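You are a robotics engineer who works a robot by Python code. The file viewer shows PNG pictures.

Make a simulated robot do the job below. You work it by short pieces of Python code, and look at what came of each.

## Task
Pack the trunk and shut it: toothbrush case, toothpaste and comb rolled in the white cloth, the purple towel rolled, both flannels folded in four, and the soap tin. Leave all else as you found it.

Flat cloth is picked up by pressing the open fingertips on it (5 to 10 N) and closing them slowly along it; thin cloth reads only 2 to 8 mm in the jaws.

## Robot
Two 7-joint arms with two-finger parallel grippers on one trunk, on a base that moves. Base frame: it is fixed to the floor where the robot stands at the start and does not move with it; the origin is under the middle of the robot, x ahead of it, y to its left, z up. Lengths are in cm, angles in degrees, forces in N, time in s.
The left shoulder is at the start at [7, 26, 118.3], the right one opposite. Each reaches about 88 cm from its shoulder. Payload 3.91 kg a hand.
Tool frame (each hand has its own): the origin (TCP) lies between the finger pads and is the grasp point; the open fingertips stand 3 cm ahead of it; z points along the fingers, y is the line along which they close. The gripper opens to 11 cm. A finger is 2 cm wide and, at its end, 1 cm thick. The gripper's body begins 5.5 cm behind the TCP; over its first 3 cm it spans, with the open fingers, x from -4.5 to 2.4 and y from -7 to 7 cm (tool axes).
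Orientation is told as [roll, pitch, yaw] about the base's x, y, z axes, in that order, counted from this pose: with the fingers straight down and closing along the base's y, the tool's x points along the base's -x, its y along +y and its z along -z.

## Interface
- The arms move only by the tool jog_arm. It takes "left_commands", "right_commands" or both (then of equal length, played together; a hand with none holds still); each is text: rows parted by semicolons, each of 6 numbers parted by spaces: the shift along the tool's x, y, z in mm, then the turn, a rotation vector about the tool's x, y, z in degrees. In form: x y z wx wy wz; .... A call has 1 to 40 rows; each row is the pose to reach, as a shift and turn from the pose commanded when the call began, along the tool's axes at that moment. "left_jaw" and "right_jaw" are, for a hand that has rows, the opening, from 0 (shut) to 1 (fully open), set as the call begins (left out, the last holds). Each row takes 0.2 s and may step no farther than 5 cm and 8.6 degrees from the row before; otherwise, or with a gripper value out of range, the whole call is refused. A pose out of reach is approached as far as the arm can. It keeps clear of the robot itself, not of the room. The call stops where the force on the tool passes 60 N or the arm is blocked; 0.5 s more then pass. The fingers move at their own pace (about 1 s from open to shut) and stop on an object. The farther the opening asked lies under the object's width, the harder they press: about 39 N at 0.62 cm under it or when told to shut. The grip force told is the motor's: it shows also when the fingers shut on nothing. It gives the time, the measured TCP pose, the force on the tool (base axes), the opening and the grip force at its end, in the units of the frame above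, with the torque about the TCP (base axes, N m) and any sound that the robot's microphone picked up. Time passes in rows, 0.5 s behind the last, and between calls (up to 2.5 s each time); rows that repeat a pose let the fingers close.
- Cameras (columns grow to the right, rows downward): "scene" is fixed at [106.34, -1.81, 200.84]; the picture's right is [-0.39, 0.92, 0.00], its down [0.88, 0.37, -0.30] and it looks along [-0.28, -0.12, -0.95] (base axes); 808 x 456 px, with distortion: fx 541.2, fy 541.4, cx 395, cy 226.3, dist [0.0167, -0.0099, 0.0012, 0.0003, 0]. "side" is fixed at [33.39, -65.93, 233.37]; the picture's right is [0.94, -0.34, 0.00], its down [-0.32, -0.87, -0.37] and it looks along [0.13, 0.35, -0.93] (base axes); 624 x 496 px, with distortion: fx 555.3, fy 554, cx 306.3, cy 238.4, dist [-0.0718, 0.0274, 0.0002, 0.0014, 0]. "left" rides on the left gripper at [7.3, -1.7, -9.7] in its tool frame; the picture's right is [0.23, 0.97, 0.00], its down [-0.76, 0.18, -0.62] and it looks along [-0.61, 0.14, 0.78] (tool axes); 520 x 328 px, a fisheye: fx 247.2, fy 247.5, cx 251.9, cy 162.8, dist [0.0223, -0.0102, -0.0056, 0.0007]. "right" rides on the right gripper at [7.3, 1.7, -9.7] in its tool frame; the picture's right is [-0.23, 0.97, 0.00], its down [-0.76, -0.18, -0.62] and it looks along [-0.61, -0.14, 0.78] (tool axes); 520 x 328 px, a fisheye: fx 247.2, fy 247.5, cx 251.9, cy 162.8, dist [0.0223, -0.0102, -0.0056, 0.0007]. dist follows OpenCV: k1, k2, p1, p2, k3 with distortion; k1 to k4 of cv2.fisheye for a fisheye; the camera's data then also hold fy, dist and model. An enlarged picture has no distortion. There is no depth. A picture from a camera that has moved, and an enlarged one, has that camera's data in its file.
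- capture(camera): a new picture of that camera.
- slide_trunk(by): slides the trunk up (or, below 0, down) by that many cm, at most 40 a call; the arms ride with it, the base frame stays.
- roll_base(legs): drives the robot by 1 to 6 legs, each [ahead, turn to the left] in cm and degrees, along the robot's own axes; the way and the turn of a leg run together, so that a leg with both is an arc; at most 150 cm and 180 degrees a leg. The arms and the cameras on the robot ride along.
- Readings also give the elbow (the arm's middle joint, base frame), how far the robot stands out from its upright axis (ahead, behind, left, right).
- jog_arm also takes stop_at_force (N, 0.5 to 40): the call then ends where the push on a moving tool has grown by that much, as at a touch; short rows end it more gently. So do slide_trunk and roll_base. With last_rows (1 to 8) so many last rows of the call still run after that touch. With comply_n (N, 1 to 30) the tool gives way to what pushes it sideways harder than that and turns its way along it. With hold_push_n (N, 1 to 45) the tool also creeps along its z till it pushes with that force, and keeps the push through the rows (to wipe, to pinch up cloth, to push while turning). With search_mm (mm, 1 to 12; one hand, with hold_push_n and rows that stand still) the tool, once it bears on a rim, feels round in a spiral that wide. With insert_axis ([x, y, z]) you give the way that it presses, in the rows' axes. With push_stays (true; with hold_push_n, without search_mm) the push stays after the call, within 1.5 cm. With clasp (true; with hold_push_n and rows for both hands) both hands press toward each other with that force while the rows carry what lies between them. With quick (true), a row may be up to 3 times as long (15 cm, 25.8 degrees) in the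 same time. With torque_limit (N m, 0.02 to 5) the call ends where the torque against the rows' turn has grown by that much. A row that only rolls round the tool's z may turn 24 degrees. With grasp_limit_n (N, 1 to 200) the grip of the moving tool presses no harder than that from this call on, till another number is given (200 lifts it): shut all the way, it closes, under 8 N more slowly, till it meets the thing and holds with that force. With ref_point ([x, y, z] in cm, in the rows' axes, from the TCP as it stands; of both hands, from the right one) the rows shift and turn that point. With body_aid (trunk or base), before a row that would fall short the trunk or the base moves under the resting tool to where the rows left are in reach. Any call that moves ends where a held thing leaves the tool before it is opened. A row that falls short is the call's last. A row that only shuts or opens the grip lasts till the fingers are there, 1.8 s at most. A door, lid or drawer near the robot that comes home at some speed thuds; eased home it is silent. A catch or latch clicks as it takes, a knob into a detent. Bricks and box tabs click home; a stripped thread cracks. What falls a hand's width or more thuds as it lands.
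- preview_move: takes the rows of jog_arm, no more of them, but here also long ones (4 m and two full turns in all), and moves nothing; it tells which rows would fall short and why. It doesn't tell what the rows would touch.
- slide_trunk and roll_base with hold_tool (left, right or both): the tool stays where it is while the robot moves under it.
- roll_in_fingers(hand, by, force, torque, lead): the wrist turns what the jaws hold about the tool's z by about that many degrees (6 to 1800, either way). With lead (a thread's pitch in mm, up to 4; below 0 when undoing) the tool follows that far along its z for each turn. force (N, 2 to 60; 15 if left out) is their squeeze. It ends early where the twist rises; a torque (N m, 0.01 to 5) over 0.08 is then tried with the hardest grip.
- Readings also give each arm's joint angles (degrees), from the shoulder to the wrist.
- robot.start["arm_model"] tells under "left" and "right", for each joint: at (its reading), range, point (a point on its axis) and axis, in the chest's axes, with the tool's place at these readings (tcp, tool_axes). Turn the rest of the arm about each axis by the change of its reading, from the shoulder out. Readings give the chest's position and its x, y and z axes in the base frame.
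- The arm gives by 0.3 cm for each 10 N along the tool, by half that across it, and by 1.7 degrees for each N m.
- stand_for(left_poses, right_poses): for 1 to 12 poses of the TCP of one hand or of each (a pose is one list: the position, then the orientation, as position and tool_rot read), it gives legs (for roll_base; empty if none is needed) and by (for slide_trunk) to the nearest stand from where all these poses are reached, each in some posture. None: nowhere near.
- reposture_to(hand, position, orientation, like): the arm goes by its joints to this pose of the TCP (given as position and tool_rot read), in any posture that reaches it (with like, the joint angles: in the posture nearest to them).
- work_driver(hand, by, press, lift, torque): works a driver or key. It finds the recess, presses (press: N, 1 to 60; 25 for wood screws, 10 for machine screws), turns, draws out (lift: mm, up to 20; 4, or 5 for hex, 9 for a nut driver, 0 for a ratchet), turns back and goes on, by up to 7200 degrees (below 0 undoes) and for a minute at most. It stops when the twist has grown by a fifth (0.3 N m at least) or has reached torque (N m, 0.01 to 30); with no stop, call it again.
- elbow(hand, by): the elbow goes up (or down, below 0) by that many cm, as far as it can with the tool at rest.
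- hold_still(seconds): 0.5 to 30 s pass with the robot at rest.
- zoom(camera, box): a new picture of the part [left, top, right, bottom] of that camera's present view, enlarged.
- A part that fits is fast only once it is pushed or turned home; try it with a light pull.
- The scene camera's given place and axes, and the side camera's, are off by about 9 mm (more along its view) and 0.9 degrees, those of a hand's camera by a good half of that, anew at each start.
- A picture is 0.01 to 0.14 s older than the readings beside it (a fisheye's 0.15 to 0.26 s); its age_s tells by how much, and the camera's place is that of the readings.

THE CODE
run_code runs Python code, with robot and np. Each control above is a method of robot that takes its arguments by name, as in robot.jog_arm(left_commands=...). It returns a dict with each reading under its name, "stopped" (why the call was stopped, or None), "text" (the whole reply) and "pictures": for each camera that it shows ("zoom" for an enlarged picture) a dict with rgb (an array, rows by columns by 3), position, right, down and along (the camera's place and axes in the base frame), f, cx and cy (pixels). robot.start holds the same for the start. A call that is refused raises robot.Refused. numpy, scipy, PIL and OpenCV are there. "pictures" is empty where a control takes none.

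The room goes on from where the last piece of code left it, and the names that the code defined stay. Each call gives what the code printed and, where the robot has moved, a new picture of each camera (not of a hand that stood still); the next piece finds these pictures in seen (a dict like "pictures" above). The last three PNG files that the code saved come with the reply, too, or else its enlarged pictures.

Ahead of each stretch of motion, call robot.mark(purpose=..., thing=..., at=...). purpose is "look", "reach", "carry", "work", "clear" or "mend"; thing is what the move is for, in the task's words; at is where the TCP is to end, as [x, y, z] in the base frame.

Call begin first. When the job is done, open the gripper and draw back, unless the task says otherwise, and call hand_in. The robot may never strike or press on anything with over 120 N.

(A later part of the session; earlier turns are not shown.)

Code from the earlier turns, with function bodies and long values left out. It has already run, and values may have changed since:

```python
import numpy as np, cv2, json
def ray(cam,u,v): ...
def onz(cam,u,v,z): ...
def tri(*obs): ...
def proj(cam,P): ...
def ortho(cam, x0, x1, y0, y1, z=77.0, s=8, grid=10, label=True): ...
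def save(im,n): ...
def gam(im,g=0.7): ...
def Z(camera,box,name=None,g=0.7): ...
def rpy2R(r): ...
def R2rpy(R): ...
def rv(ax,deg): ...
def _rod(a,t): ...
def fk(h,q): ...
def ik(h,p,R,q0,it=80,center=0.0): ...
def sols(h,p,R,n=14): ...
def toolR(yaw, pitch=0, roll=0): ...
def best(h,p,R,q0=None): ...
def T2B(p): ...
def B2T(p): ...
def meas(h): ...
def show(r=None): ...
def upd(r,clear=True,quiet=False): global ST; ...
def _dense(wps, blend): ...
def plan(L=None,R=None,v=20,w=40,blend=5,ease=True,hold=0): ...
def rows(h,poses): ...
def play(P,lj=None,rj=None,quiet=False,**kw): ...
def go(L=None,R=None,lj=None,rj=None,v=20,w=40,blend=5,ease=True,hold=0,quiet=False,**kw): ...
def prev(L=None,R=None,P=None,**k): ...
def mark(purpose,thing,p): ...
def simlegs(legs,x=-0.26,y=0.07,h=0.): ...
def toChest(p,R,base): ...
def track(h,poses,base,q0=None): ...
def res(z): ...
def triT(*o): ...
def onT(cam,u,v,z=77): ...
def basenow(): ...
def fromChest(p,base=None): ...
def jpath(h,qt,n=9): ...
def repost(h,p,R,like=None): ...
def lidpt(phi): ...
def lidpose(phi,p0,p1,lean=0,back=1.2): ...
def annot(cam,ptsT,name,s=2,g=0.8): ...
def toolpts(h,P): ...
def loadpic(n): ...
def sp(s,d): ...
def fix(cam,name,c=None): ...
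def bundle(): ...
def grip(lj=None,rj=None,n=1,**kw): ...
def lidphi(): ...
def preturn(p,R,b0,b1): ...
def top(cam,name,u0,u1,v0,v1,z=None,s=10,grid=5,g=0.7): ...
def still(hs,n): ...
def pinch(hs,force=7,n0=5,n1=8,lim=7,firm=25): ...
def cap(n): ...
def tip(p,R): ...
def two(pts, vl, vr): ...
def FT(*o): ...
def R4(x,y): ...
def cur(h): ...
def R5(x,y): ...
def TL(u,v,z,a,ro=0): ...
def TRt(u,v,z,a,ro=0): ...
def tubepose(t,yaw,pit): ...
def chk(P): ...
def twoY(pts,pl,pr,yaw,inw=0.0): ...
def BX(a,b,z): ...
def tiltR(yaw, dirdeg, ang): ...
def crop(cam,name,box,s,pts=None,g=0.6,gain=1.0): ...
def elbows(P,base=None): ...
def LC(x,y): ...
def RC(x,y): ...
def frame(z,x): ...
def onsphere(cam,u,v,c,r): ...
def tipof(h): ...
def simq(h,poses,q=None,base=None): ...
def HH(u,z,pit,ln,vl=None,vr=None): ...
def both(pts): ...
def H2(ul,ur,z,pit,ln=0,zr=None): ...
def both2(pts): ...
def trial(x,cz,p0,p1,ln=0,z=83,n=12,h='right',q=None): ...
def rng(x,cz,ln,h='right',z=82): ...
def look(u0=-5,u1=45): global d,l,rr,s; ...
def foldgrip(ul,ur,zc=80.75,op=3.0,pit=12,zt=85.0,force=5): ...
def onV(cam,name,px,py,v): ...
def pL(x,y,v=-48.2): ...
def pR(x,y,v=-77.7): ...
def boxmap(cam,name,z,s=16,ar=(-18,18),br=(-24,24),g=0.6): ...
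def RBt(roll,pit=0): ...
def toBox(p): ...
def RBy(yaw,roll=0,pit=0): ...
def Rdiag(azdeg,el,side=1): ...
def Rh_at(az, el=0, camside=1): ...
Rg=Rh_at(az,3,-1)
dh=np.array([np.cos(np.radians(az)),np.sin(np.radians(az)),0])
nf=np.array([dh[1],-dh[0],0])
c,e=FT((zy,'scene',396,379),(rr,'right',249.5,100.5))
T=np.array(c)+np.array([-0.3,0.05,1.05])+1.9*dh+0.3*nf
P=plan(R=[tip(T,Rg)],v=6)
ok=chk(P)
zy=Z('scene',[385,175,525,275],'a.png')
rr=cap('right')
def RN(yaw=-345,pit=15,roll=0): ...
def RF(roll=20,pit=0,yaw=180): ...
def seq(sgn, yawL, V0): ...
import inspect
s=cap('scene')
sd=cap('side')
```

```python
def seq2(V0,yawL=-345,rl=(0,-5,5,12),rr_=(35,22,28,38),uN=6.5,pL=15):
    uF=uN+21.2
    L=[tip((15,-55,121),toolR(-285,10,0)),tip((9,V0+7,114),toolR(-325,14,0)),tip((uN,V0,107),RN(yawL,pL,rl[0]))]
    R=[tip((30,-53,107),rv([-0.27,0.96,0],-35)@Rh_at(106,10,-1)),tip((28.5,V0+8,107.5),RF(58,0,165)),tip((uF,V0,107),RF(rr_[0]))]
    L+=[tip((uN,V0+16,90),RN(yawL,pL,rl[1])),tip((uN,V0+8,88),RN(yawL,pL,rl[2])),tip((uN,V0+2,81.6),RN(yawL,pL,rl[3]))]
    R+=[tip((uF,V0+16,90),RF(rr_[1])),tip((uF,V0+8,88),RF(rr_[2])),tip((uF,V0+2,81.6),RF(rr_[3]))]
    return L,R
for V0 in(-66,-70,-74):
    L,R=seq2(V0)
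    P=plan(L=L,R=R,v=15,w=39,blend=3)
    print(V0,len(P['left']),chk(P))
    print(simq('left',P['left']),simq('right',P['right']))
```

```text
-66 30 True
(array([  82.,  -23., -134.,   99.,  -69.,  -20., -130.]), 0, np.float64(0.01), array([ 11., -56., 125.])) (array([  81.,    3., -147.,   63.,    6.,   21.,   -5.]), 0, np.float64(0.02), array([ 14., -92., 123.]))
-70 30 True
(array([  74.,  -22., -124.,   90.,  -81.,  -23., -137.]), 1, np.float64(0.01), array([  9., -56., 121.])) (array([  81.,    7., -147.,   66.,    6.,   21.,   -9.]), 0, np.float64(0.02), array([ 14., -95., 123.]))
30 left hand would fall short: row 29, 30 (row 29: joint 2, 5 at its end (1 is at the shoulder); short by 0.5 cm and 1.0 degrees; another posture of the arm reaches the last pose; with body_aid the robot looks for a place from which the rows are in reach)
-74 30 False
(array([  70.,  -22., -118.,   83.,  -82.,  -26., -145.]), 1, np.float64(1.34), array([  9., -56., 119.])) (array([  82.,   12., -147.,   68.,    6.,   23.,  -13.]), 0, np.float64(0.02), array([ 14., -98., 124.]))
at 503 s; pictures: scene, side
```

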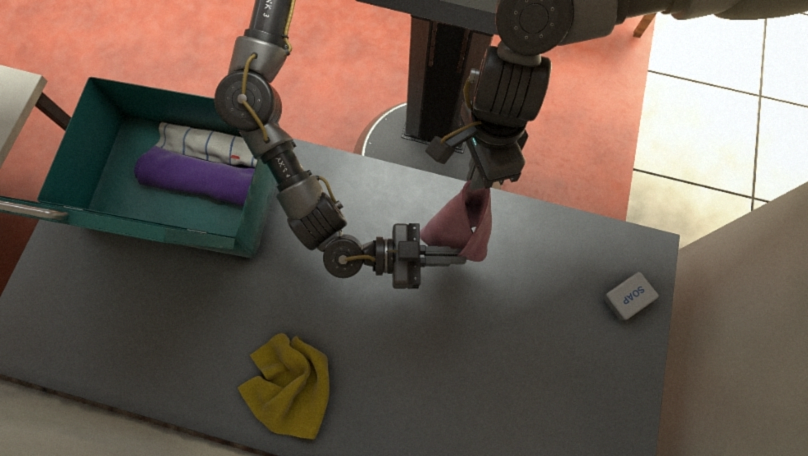

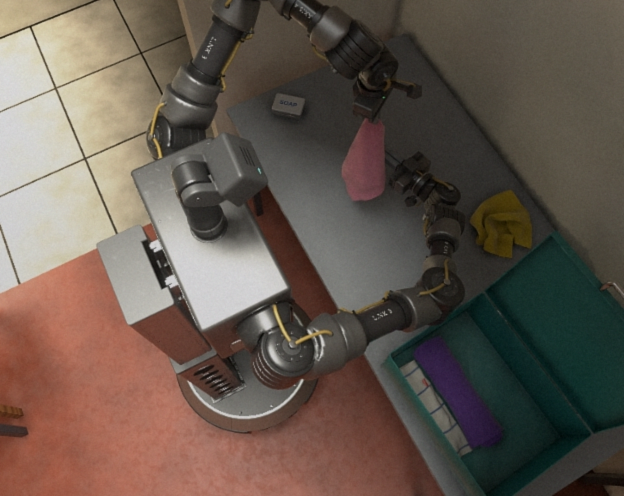

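```python
V0=-67
L,R=seq2(V0)
P=plan(L=L[:3],R=R[:3],v=14,w=36,blend=3,hold=1)
def tp(pr): return pr[0]+3*pr[1][:,2]
for a,b in zip(P['left'],P['right']): print(tp(a).round(1),tp(b).round(1),np.linalg.norm(tp(a)-tp(b)).round(1))
print(chk(P))
```

```text
[ 19.7 -52.2 126.2] [ 25.8 -49.7 106.1] 21.1
[ 19.1 -52.5 125.5] [ 26.3 -50.1 106.2] 20.7
[ 18.3 -53.  124.7] [ 27.  -50.6 106.4] 20.4
[ 17.6 -53.4 123.8] [ 27.7 -51.2 106.5] 20.2
[ 16.8 -53.9 123. ] [ 28.3 -51.7 106.6] 20.1
[ 16.1 -54.4 122.2] [ 28.9 -52.3 106.8] 20.2
[ 15.2 -54.9 121.2] [ 29.4 -52.9 106.9] 20.2
[ 14.3 -55.6 120.2] [ 29.6 -53.7 107. ] 20.3
[ 13.4 -56.4 119.1] [ 29.5 -54.6 107.1] 20.2
[ 12.4 -57.2 117.9] [ 29.2 -55.6 107.2] 20.1
[ 11.4 -58.  116.8] [ 29.  -56.6 107.2] 20.1
[ 10.4 -58.8 115.7] [ 28.8 -57.6 107.3] 20.2
[  9.5 -59.8 114.4] [ 28.6 -58.8 107.4] 20.3
[  8.6 -61.2 112.8] [ 28.3 -60.4 107.4] 20.5
[  7.9 -63.  111. ] [ 28.1 -62.4 107.2] 20.5
[  7.3 -64.8 109.2] [ 27.9 -64.5 107.1] 20.7
[  6.8 -66.3 107.7] [ 27.8 -66.2 107. ] 21.0
[  6.5 -67.  107. ] [ 27.7 -67.  107. ] 21.2
[  6.5 -67.  107. ] [ 27.7 -67.  107. ] 21.2
True
at 503 s; pictures: scene, side
```

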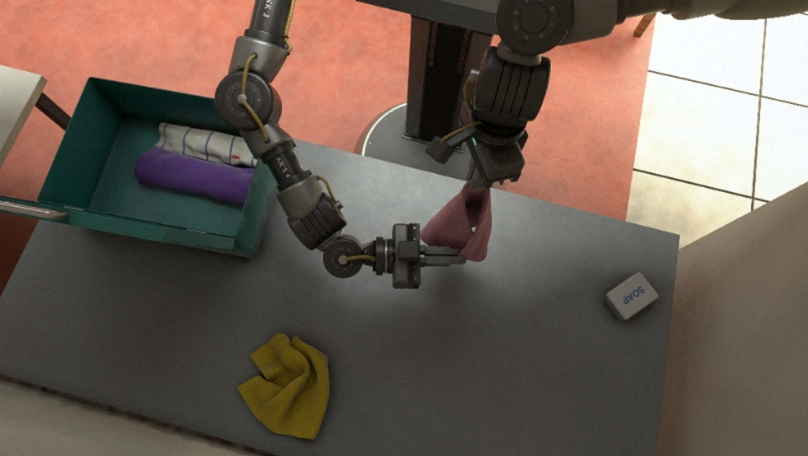

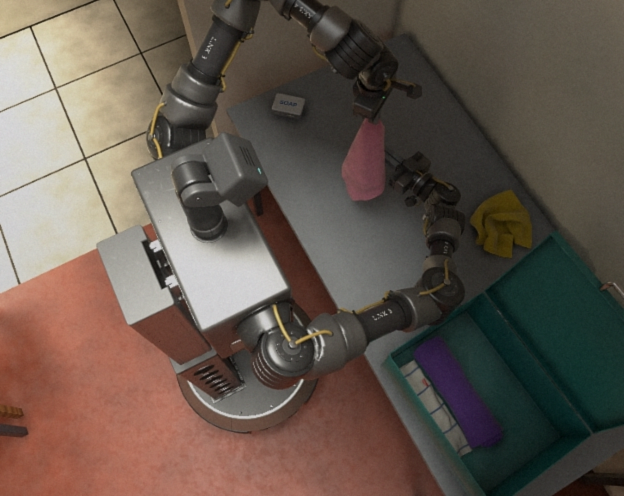

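```python
mark('work','pink flannel',(17,-67,110))
if chk(P): r=play(P)
s=cap('scene'); sd=cap('side'); l=cap('left'); rr=cap('right')
save(np.hstack([l['rgb'],rr['rgb']]),'b.png')
z=Z('scene',(300,120,520,300),'a.png')
z2=Z('side',(270,170,470,350),'c.png')
```

```text
t 507.3 stopped None | base [-29.42 -65.45] 7.4 chest z 131.75
  l [  5.56 -66.87 109.89] z [ 0.26  0.   -0.97] x [-0.93 -0.26 -0.25] F [ 0.72  0.11 -0.3 ] w 0.29 g 20.4 q [ 125  -14 -112  128  -57    0 -117] el [  8. -52. 151.]
  r [ 27.79 -68.76 109.43] z [ 0.    0.57 -0.82] x [ 1. -0.  0.] F [ 0.81 -0.71 -0.8 ] w 0.29 g 20.4 q [ 108   18 -126   92  -23   23   -4] el [  13. -101.  141.]
  >> left joints allow a turn about the tool's z of: [50.0, -290.0] | right joints allow a turn about the tool's z of: [200.0, -180.0]
at 508 s; pictures: scene, right, left, side, b.png, a.png, c.png
```

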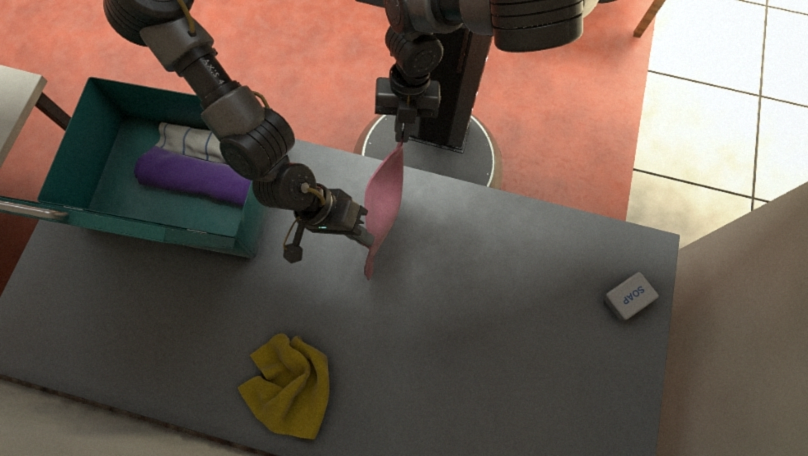

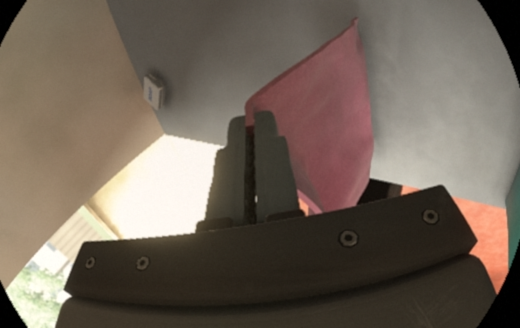

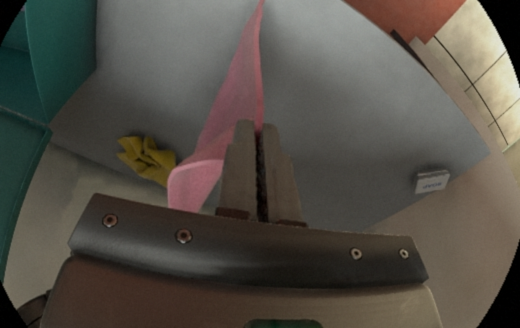

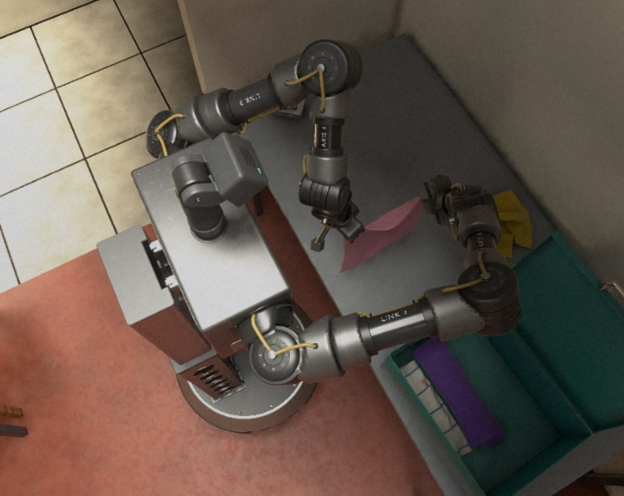

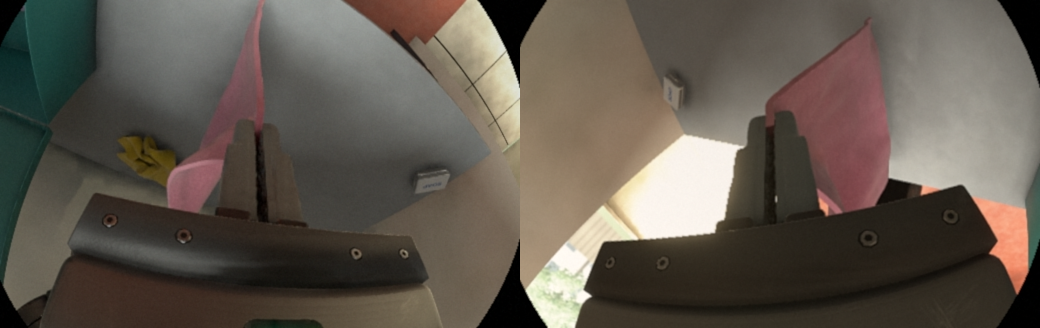

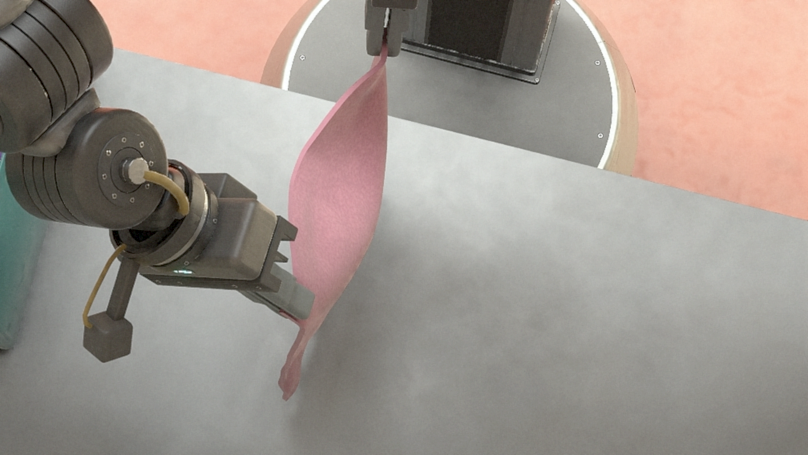

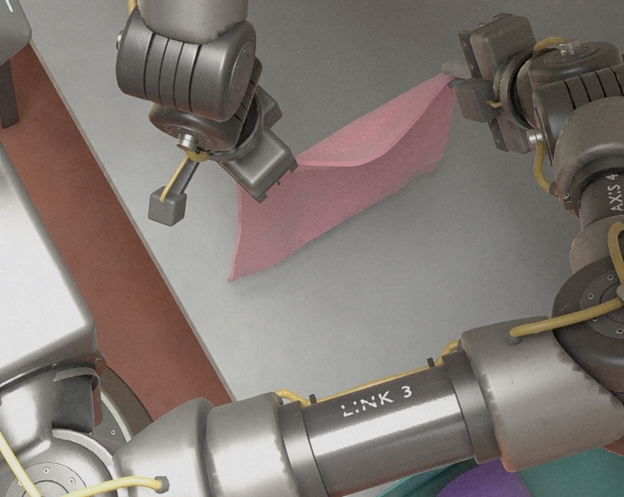

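```python
print(tipof('left'),tipof('right'))
print('far bottom',FT((z,'scene',286,399),(rr,'right',355,19)))
print('far bottom',FT((z,'scene',286,399),(z2,'side',437,172),(rr,'right',355,19)))
print('near bottom',FT((z2,'side',229,281),(l,'left',263,0)))
for zz in (82,83,84,85): print(zz,onT(fix(z2,'side'),229,281,zz))
```

```text
[  6.33 -66.86 106.99] [ 27.8  -67.04 106.97]
far bottom (array([ 30.53, -68.23,  86.79]), [0.03, 0.03])
far bottom (array([ 30.01, -68.26,  84.12]), [0.26, 0.45, 0.68])
near bottom (array([  4.54, -69.2 ,  83.78]), [0.33, 0.33])
82 [  4.59 -68.82  82.  ]
83 [  4.38 -69.08  83.  ]
84 [  4.17 -69.35  84.  ]
85 [  3.96 -69.62  85.  ]
at 508 s; pictures: none, as the robot has not moved
```

```python
uN,uF=5.9,28.3
L=[tip((6.1,V0+2,103),RN(-345,15,0)),tip((uN,V0+9.5,96),RN(-347,15,-3)),tip((uN,V0+15.5,90),RN(-350,15,-5))]
R=[tip((28.1,V0+2,103),RF(32)),tip((uF,V0+9.5,96),RF(26)),tip((uF,V0+15.5,90),RF(22))]
P=plan(L=L,R=R,v=12,w=36,blend=3,hold=1)
mark('work','pink flannel',(17,V0+15.5,93))
if chk(P): r=play(P)
s=cap('scene'); sd=cap('side'); l=cap('left'); rr=cap('right')
save(np.hstack([l['rgb'],rr['rgb']]),'b.png')
z=Z('scene',(320,130,540,310),'a.png')
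z2=Z('side',(270,140,470,320),'c.png')
```

```text
t 511.2 stopped None | base [-29.43 -65.45] 7.4 chest z 131.75
  l [  5.16 -51.22  92.92] z [ 0.25 -0.08 -0.96] x [-0.95 -0.19 -0.24] F [ 1.03 -0.64 -0.5 ] w 0.29 g 20.9 q [  90   10 -130  136  -64  -42 -139] el [ 15. -35. 130.]
  r [ 28.24 -52.56  92.84] z [ 0.    0.38 -0.93] x [1.   0.01 0.  ] F [ 0.54 -0.47 -0.4 ] w 0.29 g 20.0 q [  86  -16 -125   50  -37   23  -11] el [ 13. -79. 127.]
  >> left joints allow a turn about the tool's z of: [30.0, -310.0] | right joints allow a turn about the tool's z of: [250.0, -180.0]
at 511 s; pictures: scene, right, left, side, b.png, a.png, c.png
```

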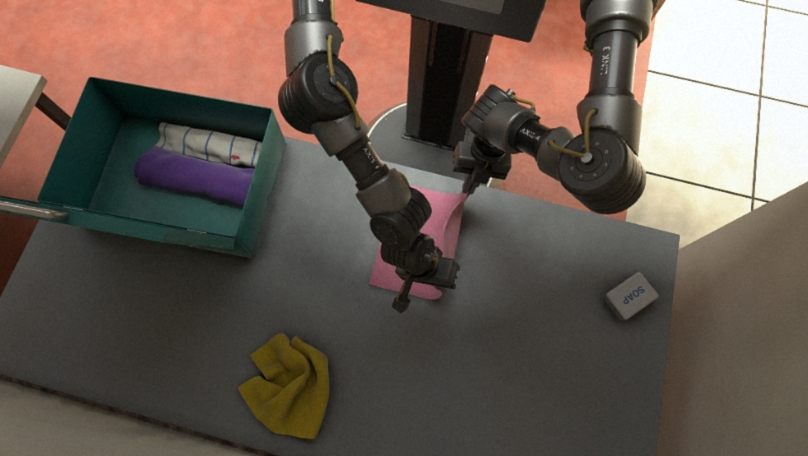

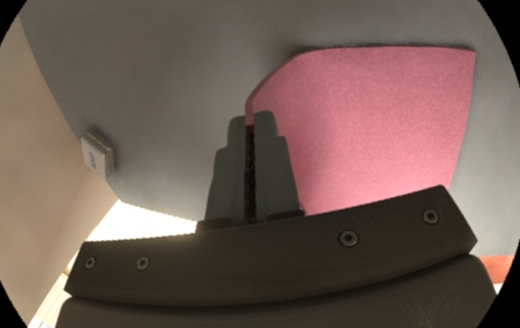

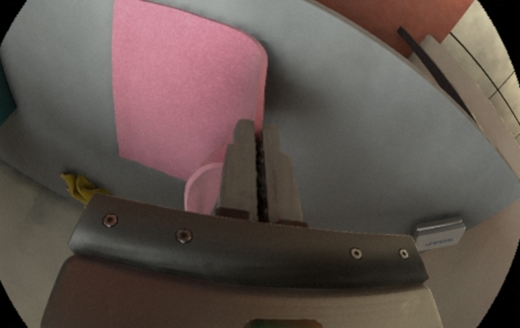

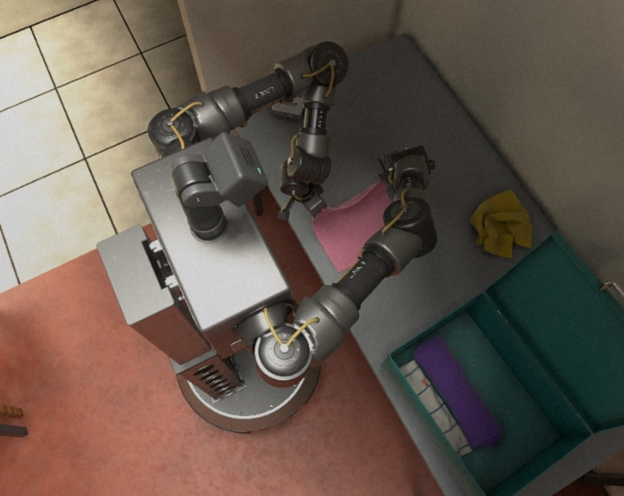

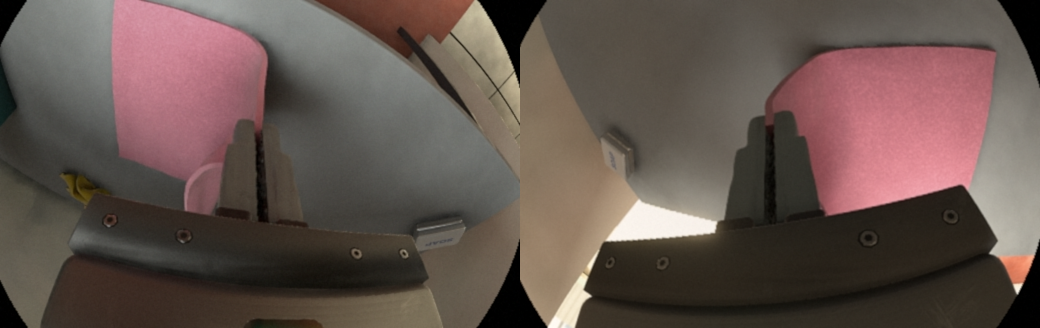

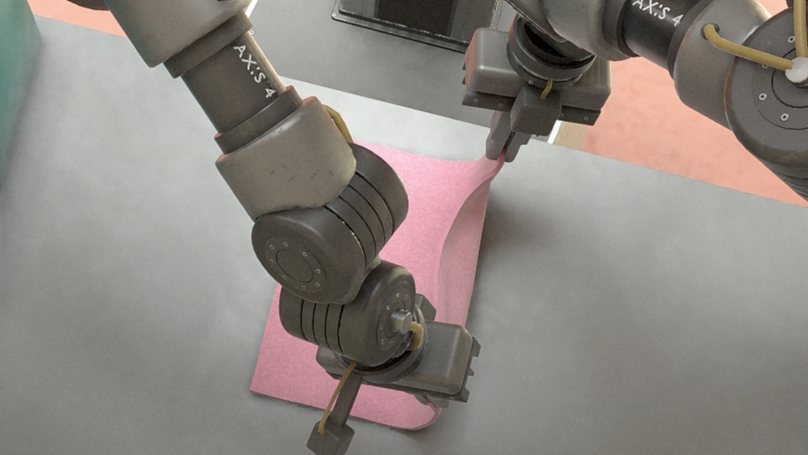

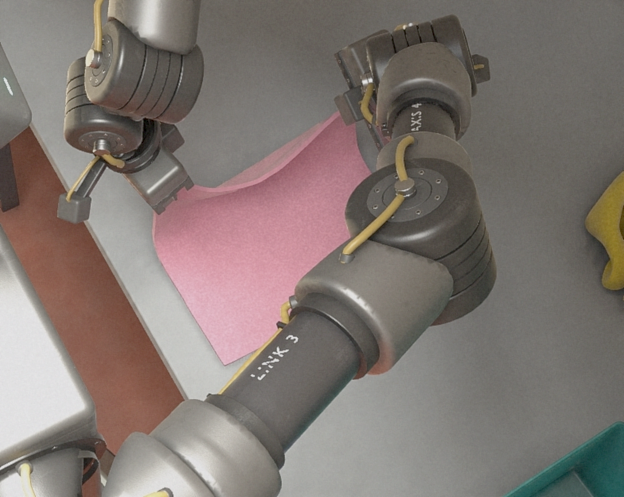

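```python
print('far',onT(fix(z,'scene'),250,391,80.3),onT(fix(rr,'right'),476,51,80.3),onT(fix(l,'left'),119,156,80.3))
print('near',onT(fix(z2,'side'),224,364,80.3),onT(fix(l,'left'),115,-3,80.3))
print('bend',onT(fix(z,'scene'),420,429,80.3),onT(fix(z2,'side'),156,250,80.3))
a=top(z,'scene',0,36,-75,-45,80.3,s=14); b=top(l,'left',0,36,-75,-45,80.3,s=14); c=top(rr,'right',0,36,-75,-45,80.3,s=14)
save(np.hstack([a,b,c]),'a.png')
```

```text
far [ 30.38 -67.23  80.3 ] [ 30.45 -67.58  80.3 ] [ 31.29 -67.49  80.3 ]
near [  4.48 -68.12  80.3 ] [  4.91 -68.25  80.3 ]
bend [ 29.45 -51.7   80.3 ] [  4.06 -53.14  80.3 ]
at 511 s; pictures: a.png
```

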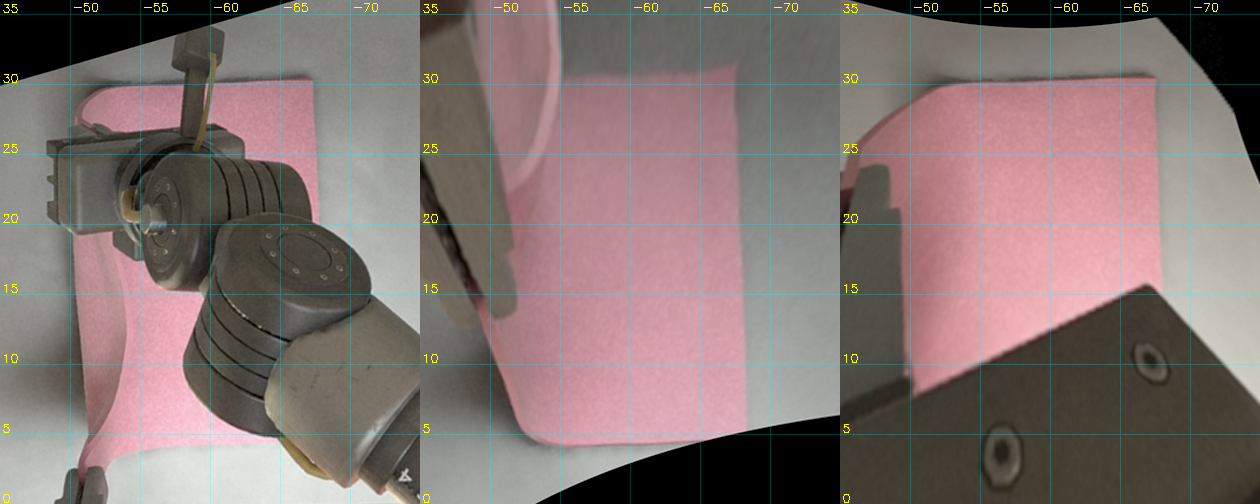

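```python
L=[tip((5.7,-58.5,89),RN(-350,15,3)),tip((5.6,-64,85.5),RN(-350,15,12)),tip((5.6,-66.6,82.0),RN(-350,15,18))]
R=[tip((28.7,-58,89),RF(30)),tip((28.9,-63.2,85.5),RF(38)),tip((28.9,-65.7,82.1),RF(42))]
P=plan(L=L,R=R,v=12,w=36,blend=3,hold=1)
mark('work','pink flannel',(17,-66.5,85))
ok=chk(P)
if ok: r=play(P)
s=cap('scene'); sd=cap('side'); l=cap('left'); rr=cap('right')
z=Z('scene',(320,130,540,310),'a.png')
z2=Z('side',(270,140,470,320),'c.png')
a=top(z,'scene',0,36,-75,-45,80.6,s=14); b=top(l,'left',0,36,-75,-45,80.6,s=14); c=top(rr,'right',0,36,-75,-45,80.6,s=14)
save(np.hstack([a,b,c]),'b.png')
```

```text
11 left hand would fall short: row 9, 10, 11 (row 9: joint 2, 5 at its end (1 is at the shoulder); short by 0.4 cm and 1.0 degrees; the last pose is in reach with the trunk moved by 5.0 cm; with body_aid the robot looks for a place from which the rows are in reach)
at 511 s; pictures: scene, side, a.png, c.png, b.png
```

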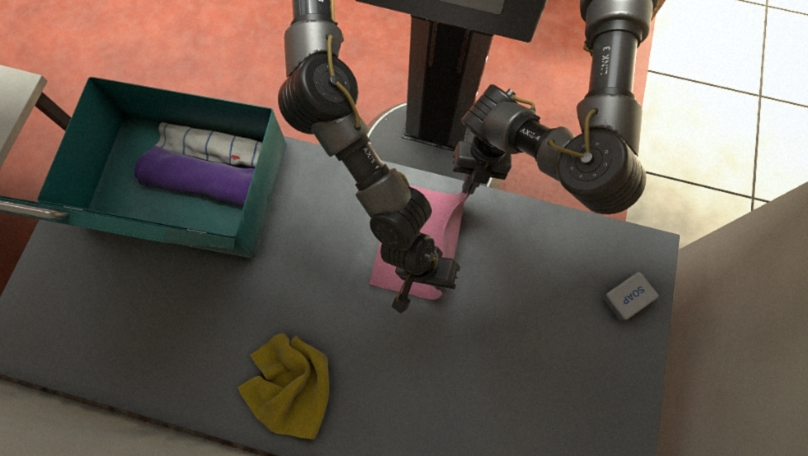

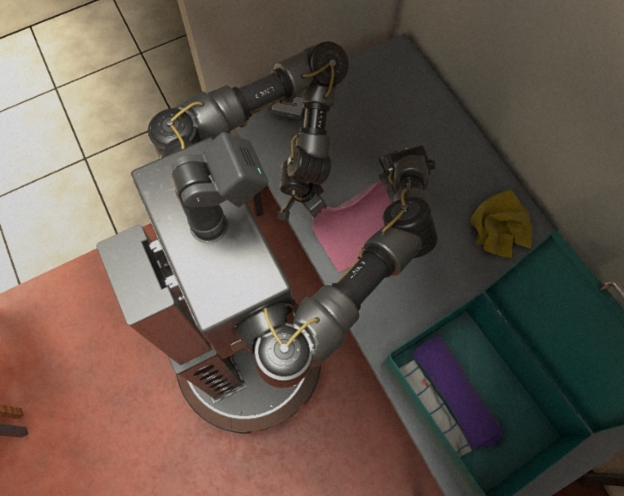

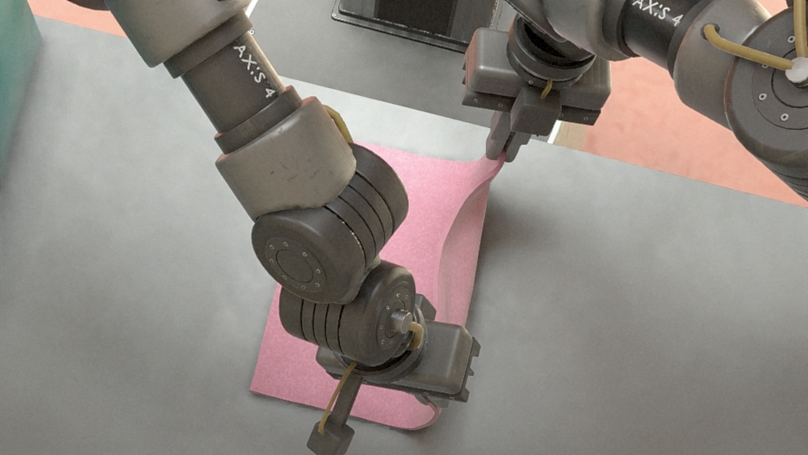

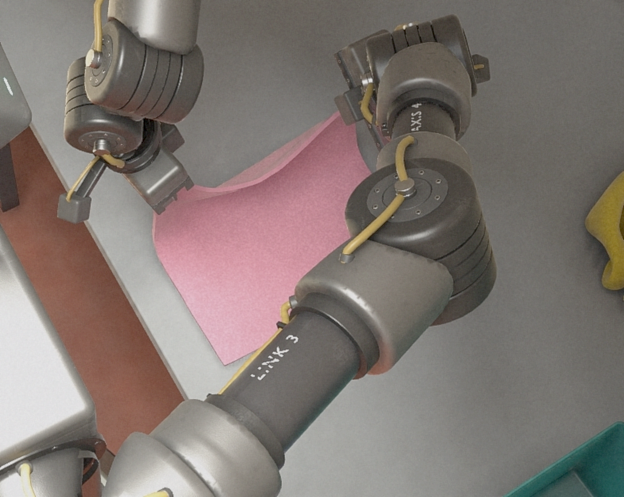

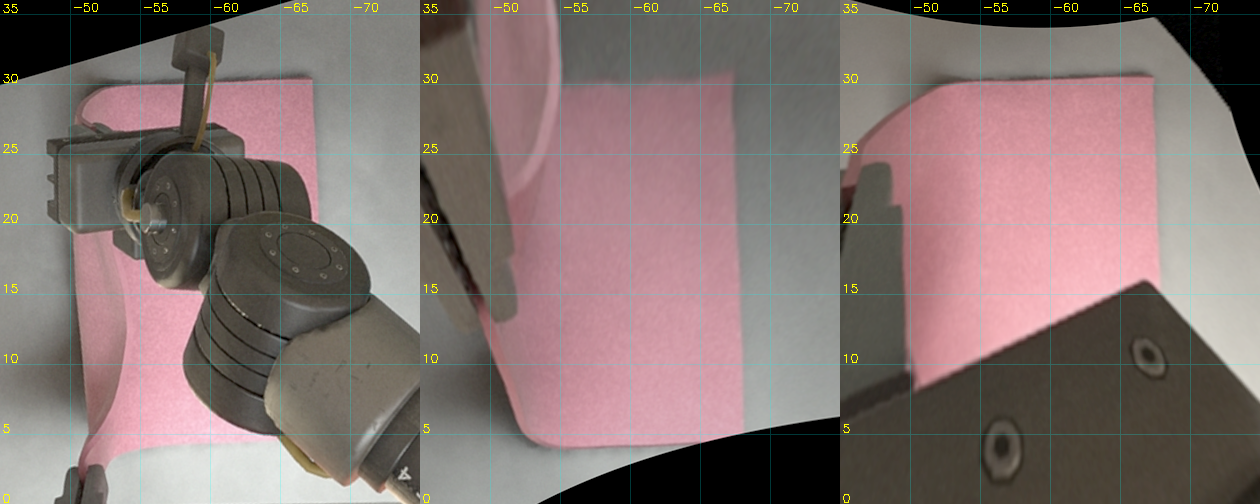

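```python
for rl,pl in((14,15),(11,15),(11,10),(8,15),(5,15)):
    L=[tip((5.7,-58.5,89),RN(-350,15,2)),tip((5.6,-64,85.5),RN(-350,pl,rl-3)),tip((5.6,-66.6,82.0),RN(-350,pl,rl))]
    R=[tip((28.7,-58,89),RF(30)),tip((28.9,-63.2,85.5),RF(38)),tip((28.9,-65.7,82.1),RF(42))]
    L2=[tip((5.0,-68.6,83.0),RN(-350,pl,rl-2)),tip((4.6,-69.0,87),RN(-345,pl,rl-8))]
    R2=[tip((28.9,-68,83.6),RF(42)),tip((29.5,-69.5,87),RF(38))]
    if chk(plan(L=L+L2,R=R+R2,v=12,w=36,blend=2)): break
print(rl,pl)
P=plan(L=L,R=R,v=12,w=36,blend=3,hold=1)
mark('work','pink flannel',(17,-66.5,85))
if chk(P):
    r=play(P)
    s=cap('scene'); sd=cap('side'); l=cap('left'); rr=cap('right')
    z=Z('scene',(320,130,540,310),'a.png')
    z2=Z('side',(270,140,470,320),'c.png')
    a=top(z,'scene',0,36,-75,-45,80.6,s=14); b=top(l,'left',0,36,-75,-45,80.6,s=14); c=top(rr,'right',0,36,-75,-45,80.6,s=14)
    save(np.hstack([a,b,c]),'b.png')
```

```text
14 15
t 513.8 stopped None | base [-29.42 -65.45] 7.4 chest z 131.7
  l [  4.9  -67.39  84.84] z [ 0.26  0.23 -0.94] x [-0.95 -0.11 -0.29] F [ 0.98 -0.23 -0.3 ] w 0.29 g 20.6 q [  76  -24 -126   93  -81  -21 -138] el [  9. -57. 121.]
  r [ 28.88 -67.74  84.33] z [-0.    0.67 -0.75] x [ 1.  0. -0.] F [-0.29 -0.67 -0.7 ] w 0.29 g 20.0 q [  73   12 -121   60  -16   24  -28] el [ 13. -97. 119.]
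  >> left joints allow a turn about the tool's z of: [30.0, -310.0] | right joints allow a turn about the tool's z of: [290.0, -160.0]
at 514 s; pictures: scene, right, left, side, a.png, c.png, b.png
```

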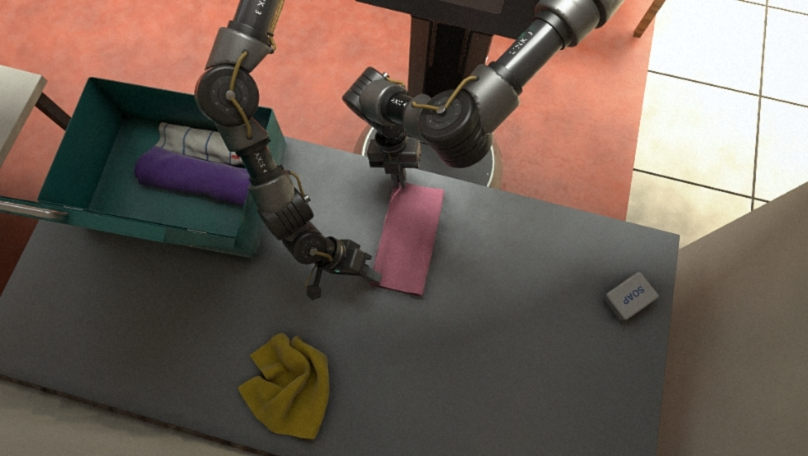

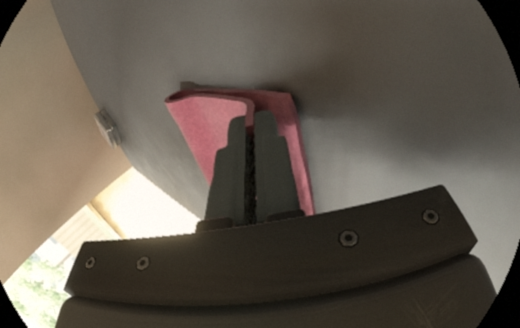

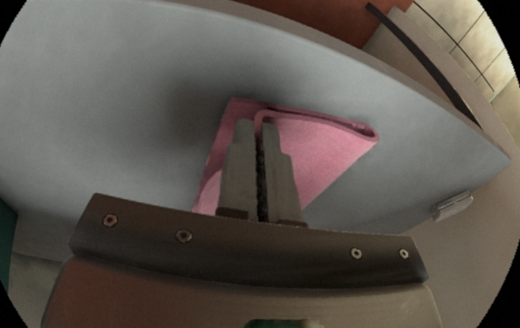

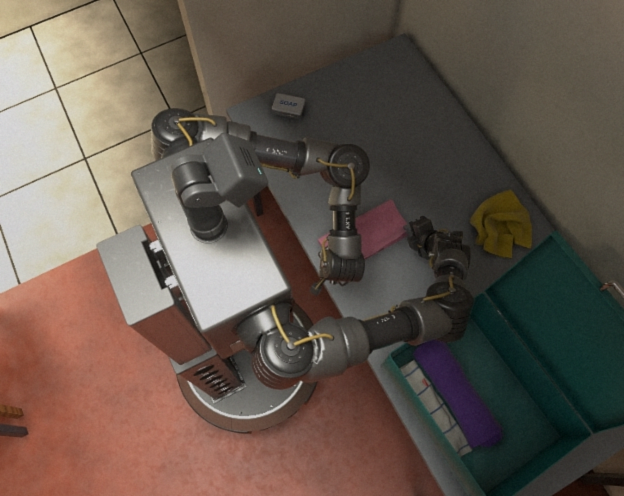

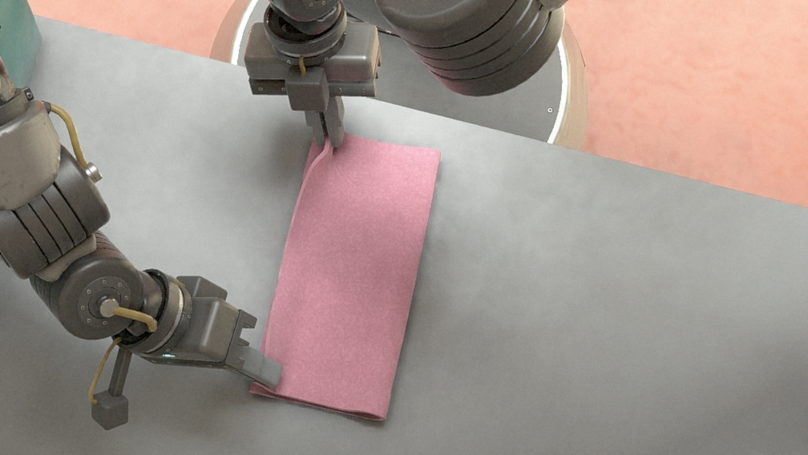

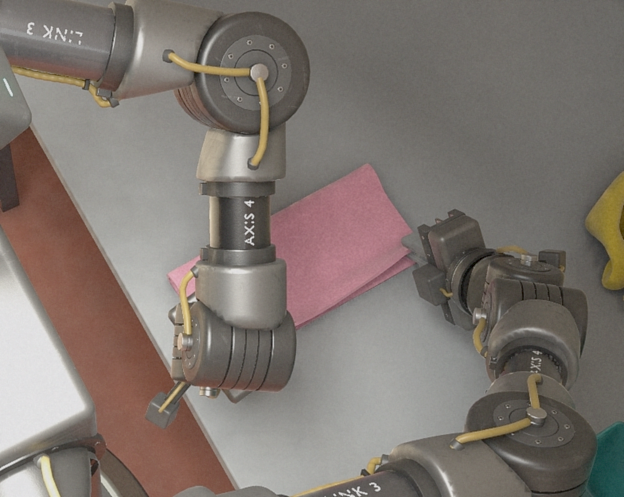

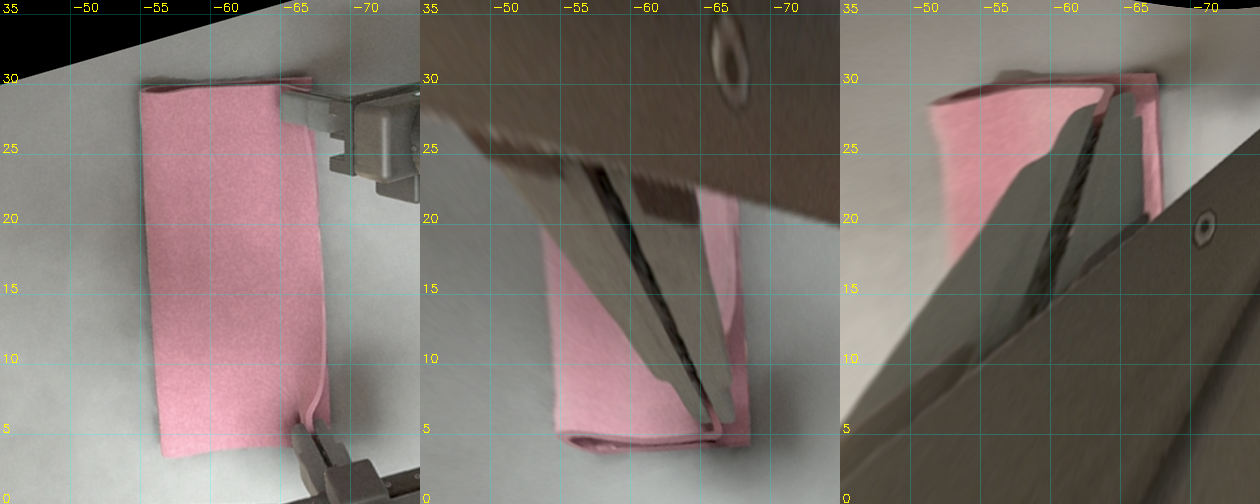

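```python
zy=Z('scene',(215,322,355,448),'a.png',g=0.6)
zy2=Z('side',(455,178,550,268),'b.png',g=0.6)
a=top(zy,'scene',40,70,-94,-62,81,s=22,g=0.6); b=top(zy2,'side',40,70,-94,-62,81,s=22,g=0.6)
save(np.hstack([a,b]),'c.png')
```

```text
at 514 s; pictures: a.png, b.png, c.png
```

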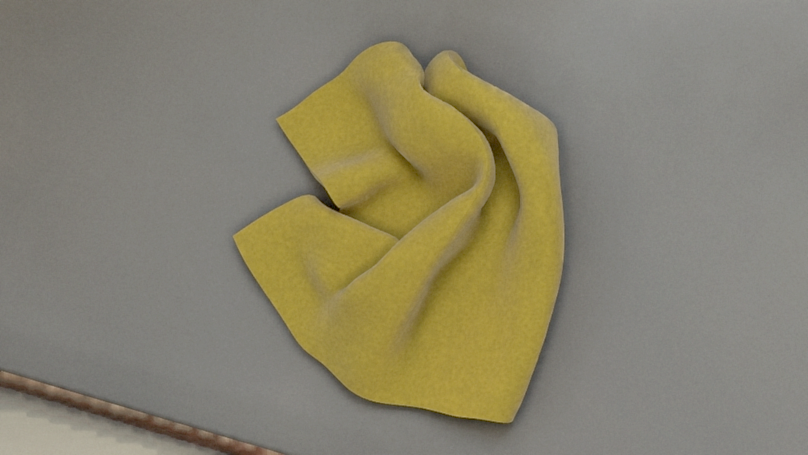

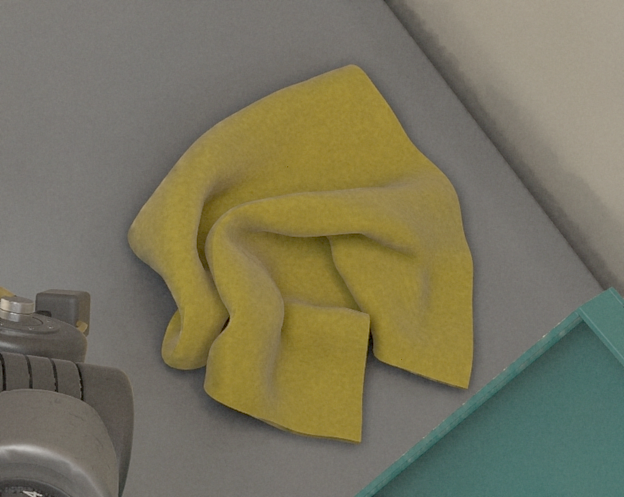

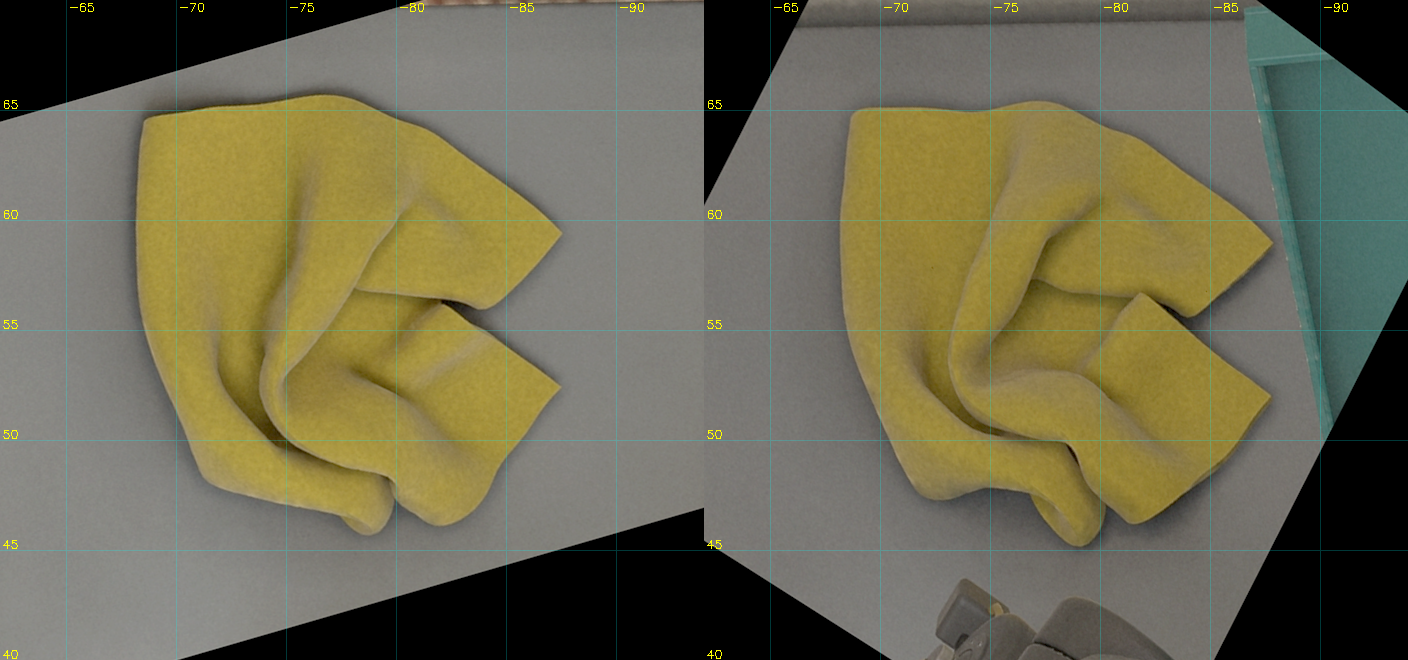

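```python
import linecache
ks=[k for k in linecache.cache if 'pink' in ''.join(linecache.cache[k][2]) ] if True else []
print(len(ks))
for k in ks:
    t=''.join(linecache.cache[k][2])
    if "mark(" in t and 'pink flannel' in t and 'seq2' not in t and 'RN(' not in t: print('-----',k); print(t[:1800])
```

```text
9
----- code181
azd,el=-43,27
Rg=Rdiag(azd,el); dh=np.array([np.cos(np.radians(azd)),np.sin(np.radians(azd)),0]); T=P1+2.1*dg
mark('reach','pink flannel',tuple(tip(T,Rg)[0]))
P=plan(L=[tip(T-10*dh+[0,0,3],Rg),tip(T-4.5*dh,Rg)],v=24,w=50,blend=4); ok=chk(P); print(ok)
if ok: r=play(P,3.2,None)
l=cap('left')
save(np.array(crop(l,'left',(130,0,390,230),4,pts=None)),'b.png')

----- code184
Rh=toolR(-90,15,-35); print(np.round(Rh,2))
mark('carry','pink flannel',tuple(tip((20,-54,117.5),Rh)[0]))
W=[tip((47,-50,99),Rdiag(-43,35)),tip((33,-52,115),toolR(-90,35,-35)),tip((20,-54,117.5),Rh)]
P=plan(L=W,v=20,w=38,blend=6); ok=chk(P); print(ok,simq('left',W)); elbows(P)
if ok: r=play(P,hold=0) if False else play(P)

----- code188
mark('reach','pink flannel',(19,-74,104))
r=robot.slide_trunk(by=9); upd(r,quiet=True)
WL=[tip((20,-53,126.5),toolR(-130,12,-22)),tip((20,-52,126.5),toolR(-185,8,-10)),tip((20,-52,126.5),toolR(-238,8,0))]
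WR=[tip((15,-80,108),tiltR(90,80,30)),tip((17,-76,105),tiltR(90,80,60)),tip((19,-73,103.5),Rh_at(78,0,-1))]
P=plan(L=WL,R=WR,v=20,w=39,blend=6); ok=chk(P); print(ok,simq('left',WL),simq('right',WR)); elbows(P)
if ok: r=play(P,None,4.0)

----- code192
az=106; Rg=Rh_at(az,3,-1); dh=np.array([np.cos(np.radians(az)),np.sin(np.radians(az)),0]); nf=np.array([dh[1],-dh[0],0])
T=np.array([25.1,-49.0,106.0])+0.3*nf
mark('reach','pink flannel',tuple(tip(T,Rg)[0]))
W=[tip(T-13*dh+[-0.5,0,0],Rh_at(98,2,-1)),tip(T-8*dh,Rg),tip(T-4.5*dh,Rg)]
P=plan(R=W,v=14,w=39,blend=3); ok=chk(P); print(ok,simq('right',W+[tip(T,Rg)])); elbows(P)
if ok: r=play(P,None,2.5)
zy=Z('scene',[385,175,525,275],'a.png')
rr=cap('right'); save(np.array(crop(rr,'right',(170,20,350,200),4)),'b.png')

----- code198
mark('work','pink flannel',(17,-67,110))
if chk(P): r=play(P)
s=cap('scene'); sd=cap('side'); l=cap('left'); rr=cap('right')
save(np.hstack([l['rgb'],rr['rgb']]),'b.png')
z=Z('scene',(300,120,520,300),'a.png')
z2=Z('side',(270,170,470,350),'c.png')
at 514 s; pictures: none, as the robot has not moved
```

```python
L2=[tip((5.0,-68.6,83.2),RN(-350,15,12)),tip((4.8,-68.5,88),RN(-343,15,5)),tip((9,-55,100),RN(-280,15,0)),tip((14,-38,104),RN(-205,15,0))]
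R2=[tip((28.9,-68,83.6),RF(42)),tip((29.5,-69.3,87.5),RF(35,0,172)),tip((30,-65,88),toolR(130,-4,15)),tip((29.6,-61.6,84.5),toolR(92,-10,0))]
P=plan(L=L2,R=R2,v=20,w=39,blend=3); print(len(P['left']),chk(P))
R3=[tip((29.2,-61.6,80.4),toolR(92,-10,0)),tip((26,-61.6,87),toolR(92,0,0)),tip((17,-61.8,91),toolR(92,15,0)),tip((10,-62,87.5),toolR(92,25,0)),tip((6.5,-62.2,82.6),toolR(92,30,0)),tip((4,-62.2,85),toolR(92,25,0))]
P3=plan(R=R2+R3,v=20,w=39,blend=1); print(chk(P3))
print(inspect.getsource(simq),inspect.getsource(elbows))
```

```text
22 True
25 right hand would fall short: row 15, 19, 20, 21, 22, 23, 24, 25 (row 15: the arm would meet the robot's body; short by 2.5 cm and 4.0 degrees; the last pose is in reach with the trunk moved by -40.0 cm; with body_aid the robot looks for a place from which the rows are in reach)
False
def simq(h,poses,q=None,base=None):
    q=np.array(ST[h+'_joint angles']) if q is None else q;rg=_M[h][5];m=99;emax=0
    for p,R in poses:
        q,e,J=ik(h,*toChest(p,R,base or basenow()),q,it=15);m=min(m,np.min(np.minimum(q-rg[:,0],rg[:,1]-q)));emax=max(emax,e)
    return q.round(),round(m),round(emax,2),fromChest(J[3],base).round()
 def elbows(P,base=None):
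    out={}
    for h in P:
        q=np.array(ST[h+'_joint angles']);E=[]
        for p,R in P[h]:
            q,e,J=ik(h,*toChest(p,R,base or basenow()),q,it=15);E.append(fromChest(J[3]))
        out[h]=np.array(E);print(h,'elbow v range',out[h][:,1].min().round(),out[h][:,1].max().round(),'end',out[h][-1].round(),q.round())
at 514 s; pictures: scene, side
```

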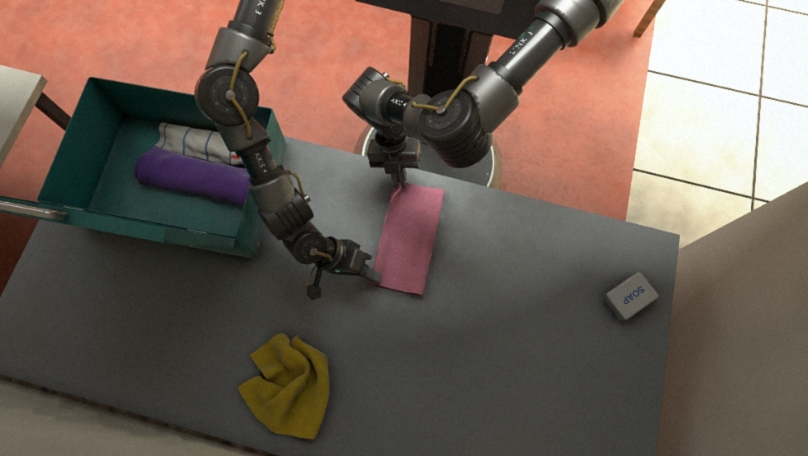

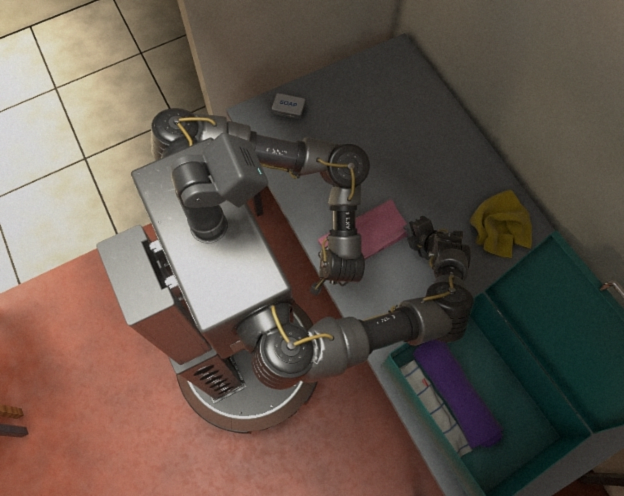

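```python
P=plan(L=L2,R=R2,v=20,w=39,blend=3)
for h in P: P[h]=[cur(h)]*2+P[h]
mark('clear','pink flannel',(29.6,-61.6,87.5))
if chk(P): r=play(P,2.2,2.2)
s=cap('scene'); rr=cap('right'); l=cap('left')
z=Z('scene',(320,150,540,330),'a.png')
z2=Z('side',(290,160,450,310),'c.png')
a=top(z,'scene',0,36,-75,-50,80.6,s=16); b=top(z2,'side',0,36,-75,-50,80.6,s=16); c=top(rr,'right',0,36,-75,-50,80.6,s=16)
save(np.hstack([a,b,c]),'b.png')
```

```text
t 521.3 stopped None | base [-29.42 -65.45] 7.4 chest z 131.84
  l [ 13.2  -37.92 106.87] z [ 0.26 -0.   -0.97] x [ 0.88 -0.42  0.24] F [ 0.94 -0.53 -0.2 ] w 2.19 g 0.0 q [ 112   42 -121  138  -68  -15  -23] el [  6. -16. 142.]
  r [ 30.11 -61.83  87.65] z [-0.16  0.02 -0.99] x [ 0.06 -1.   -0.03] F [ 0.11 -0.72 -0.1 ] w 2.19 g 0.0 q [ 62 -22 -11   9 -29 -80 -41] el [  9. -77. 118.]
  >> left joints allow a turn about the tool's z of: [150.0, -190.0] | right joints allow a turn about the tool's z of: [0.0, -130.0]
at 521 s; pictures: scene, right, left, side, a.png, c.png, b.png
```

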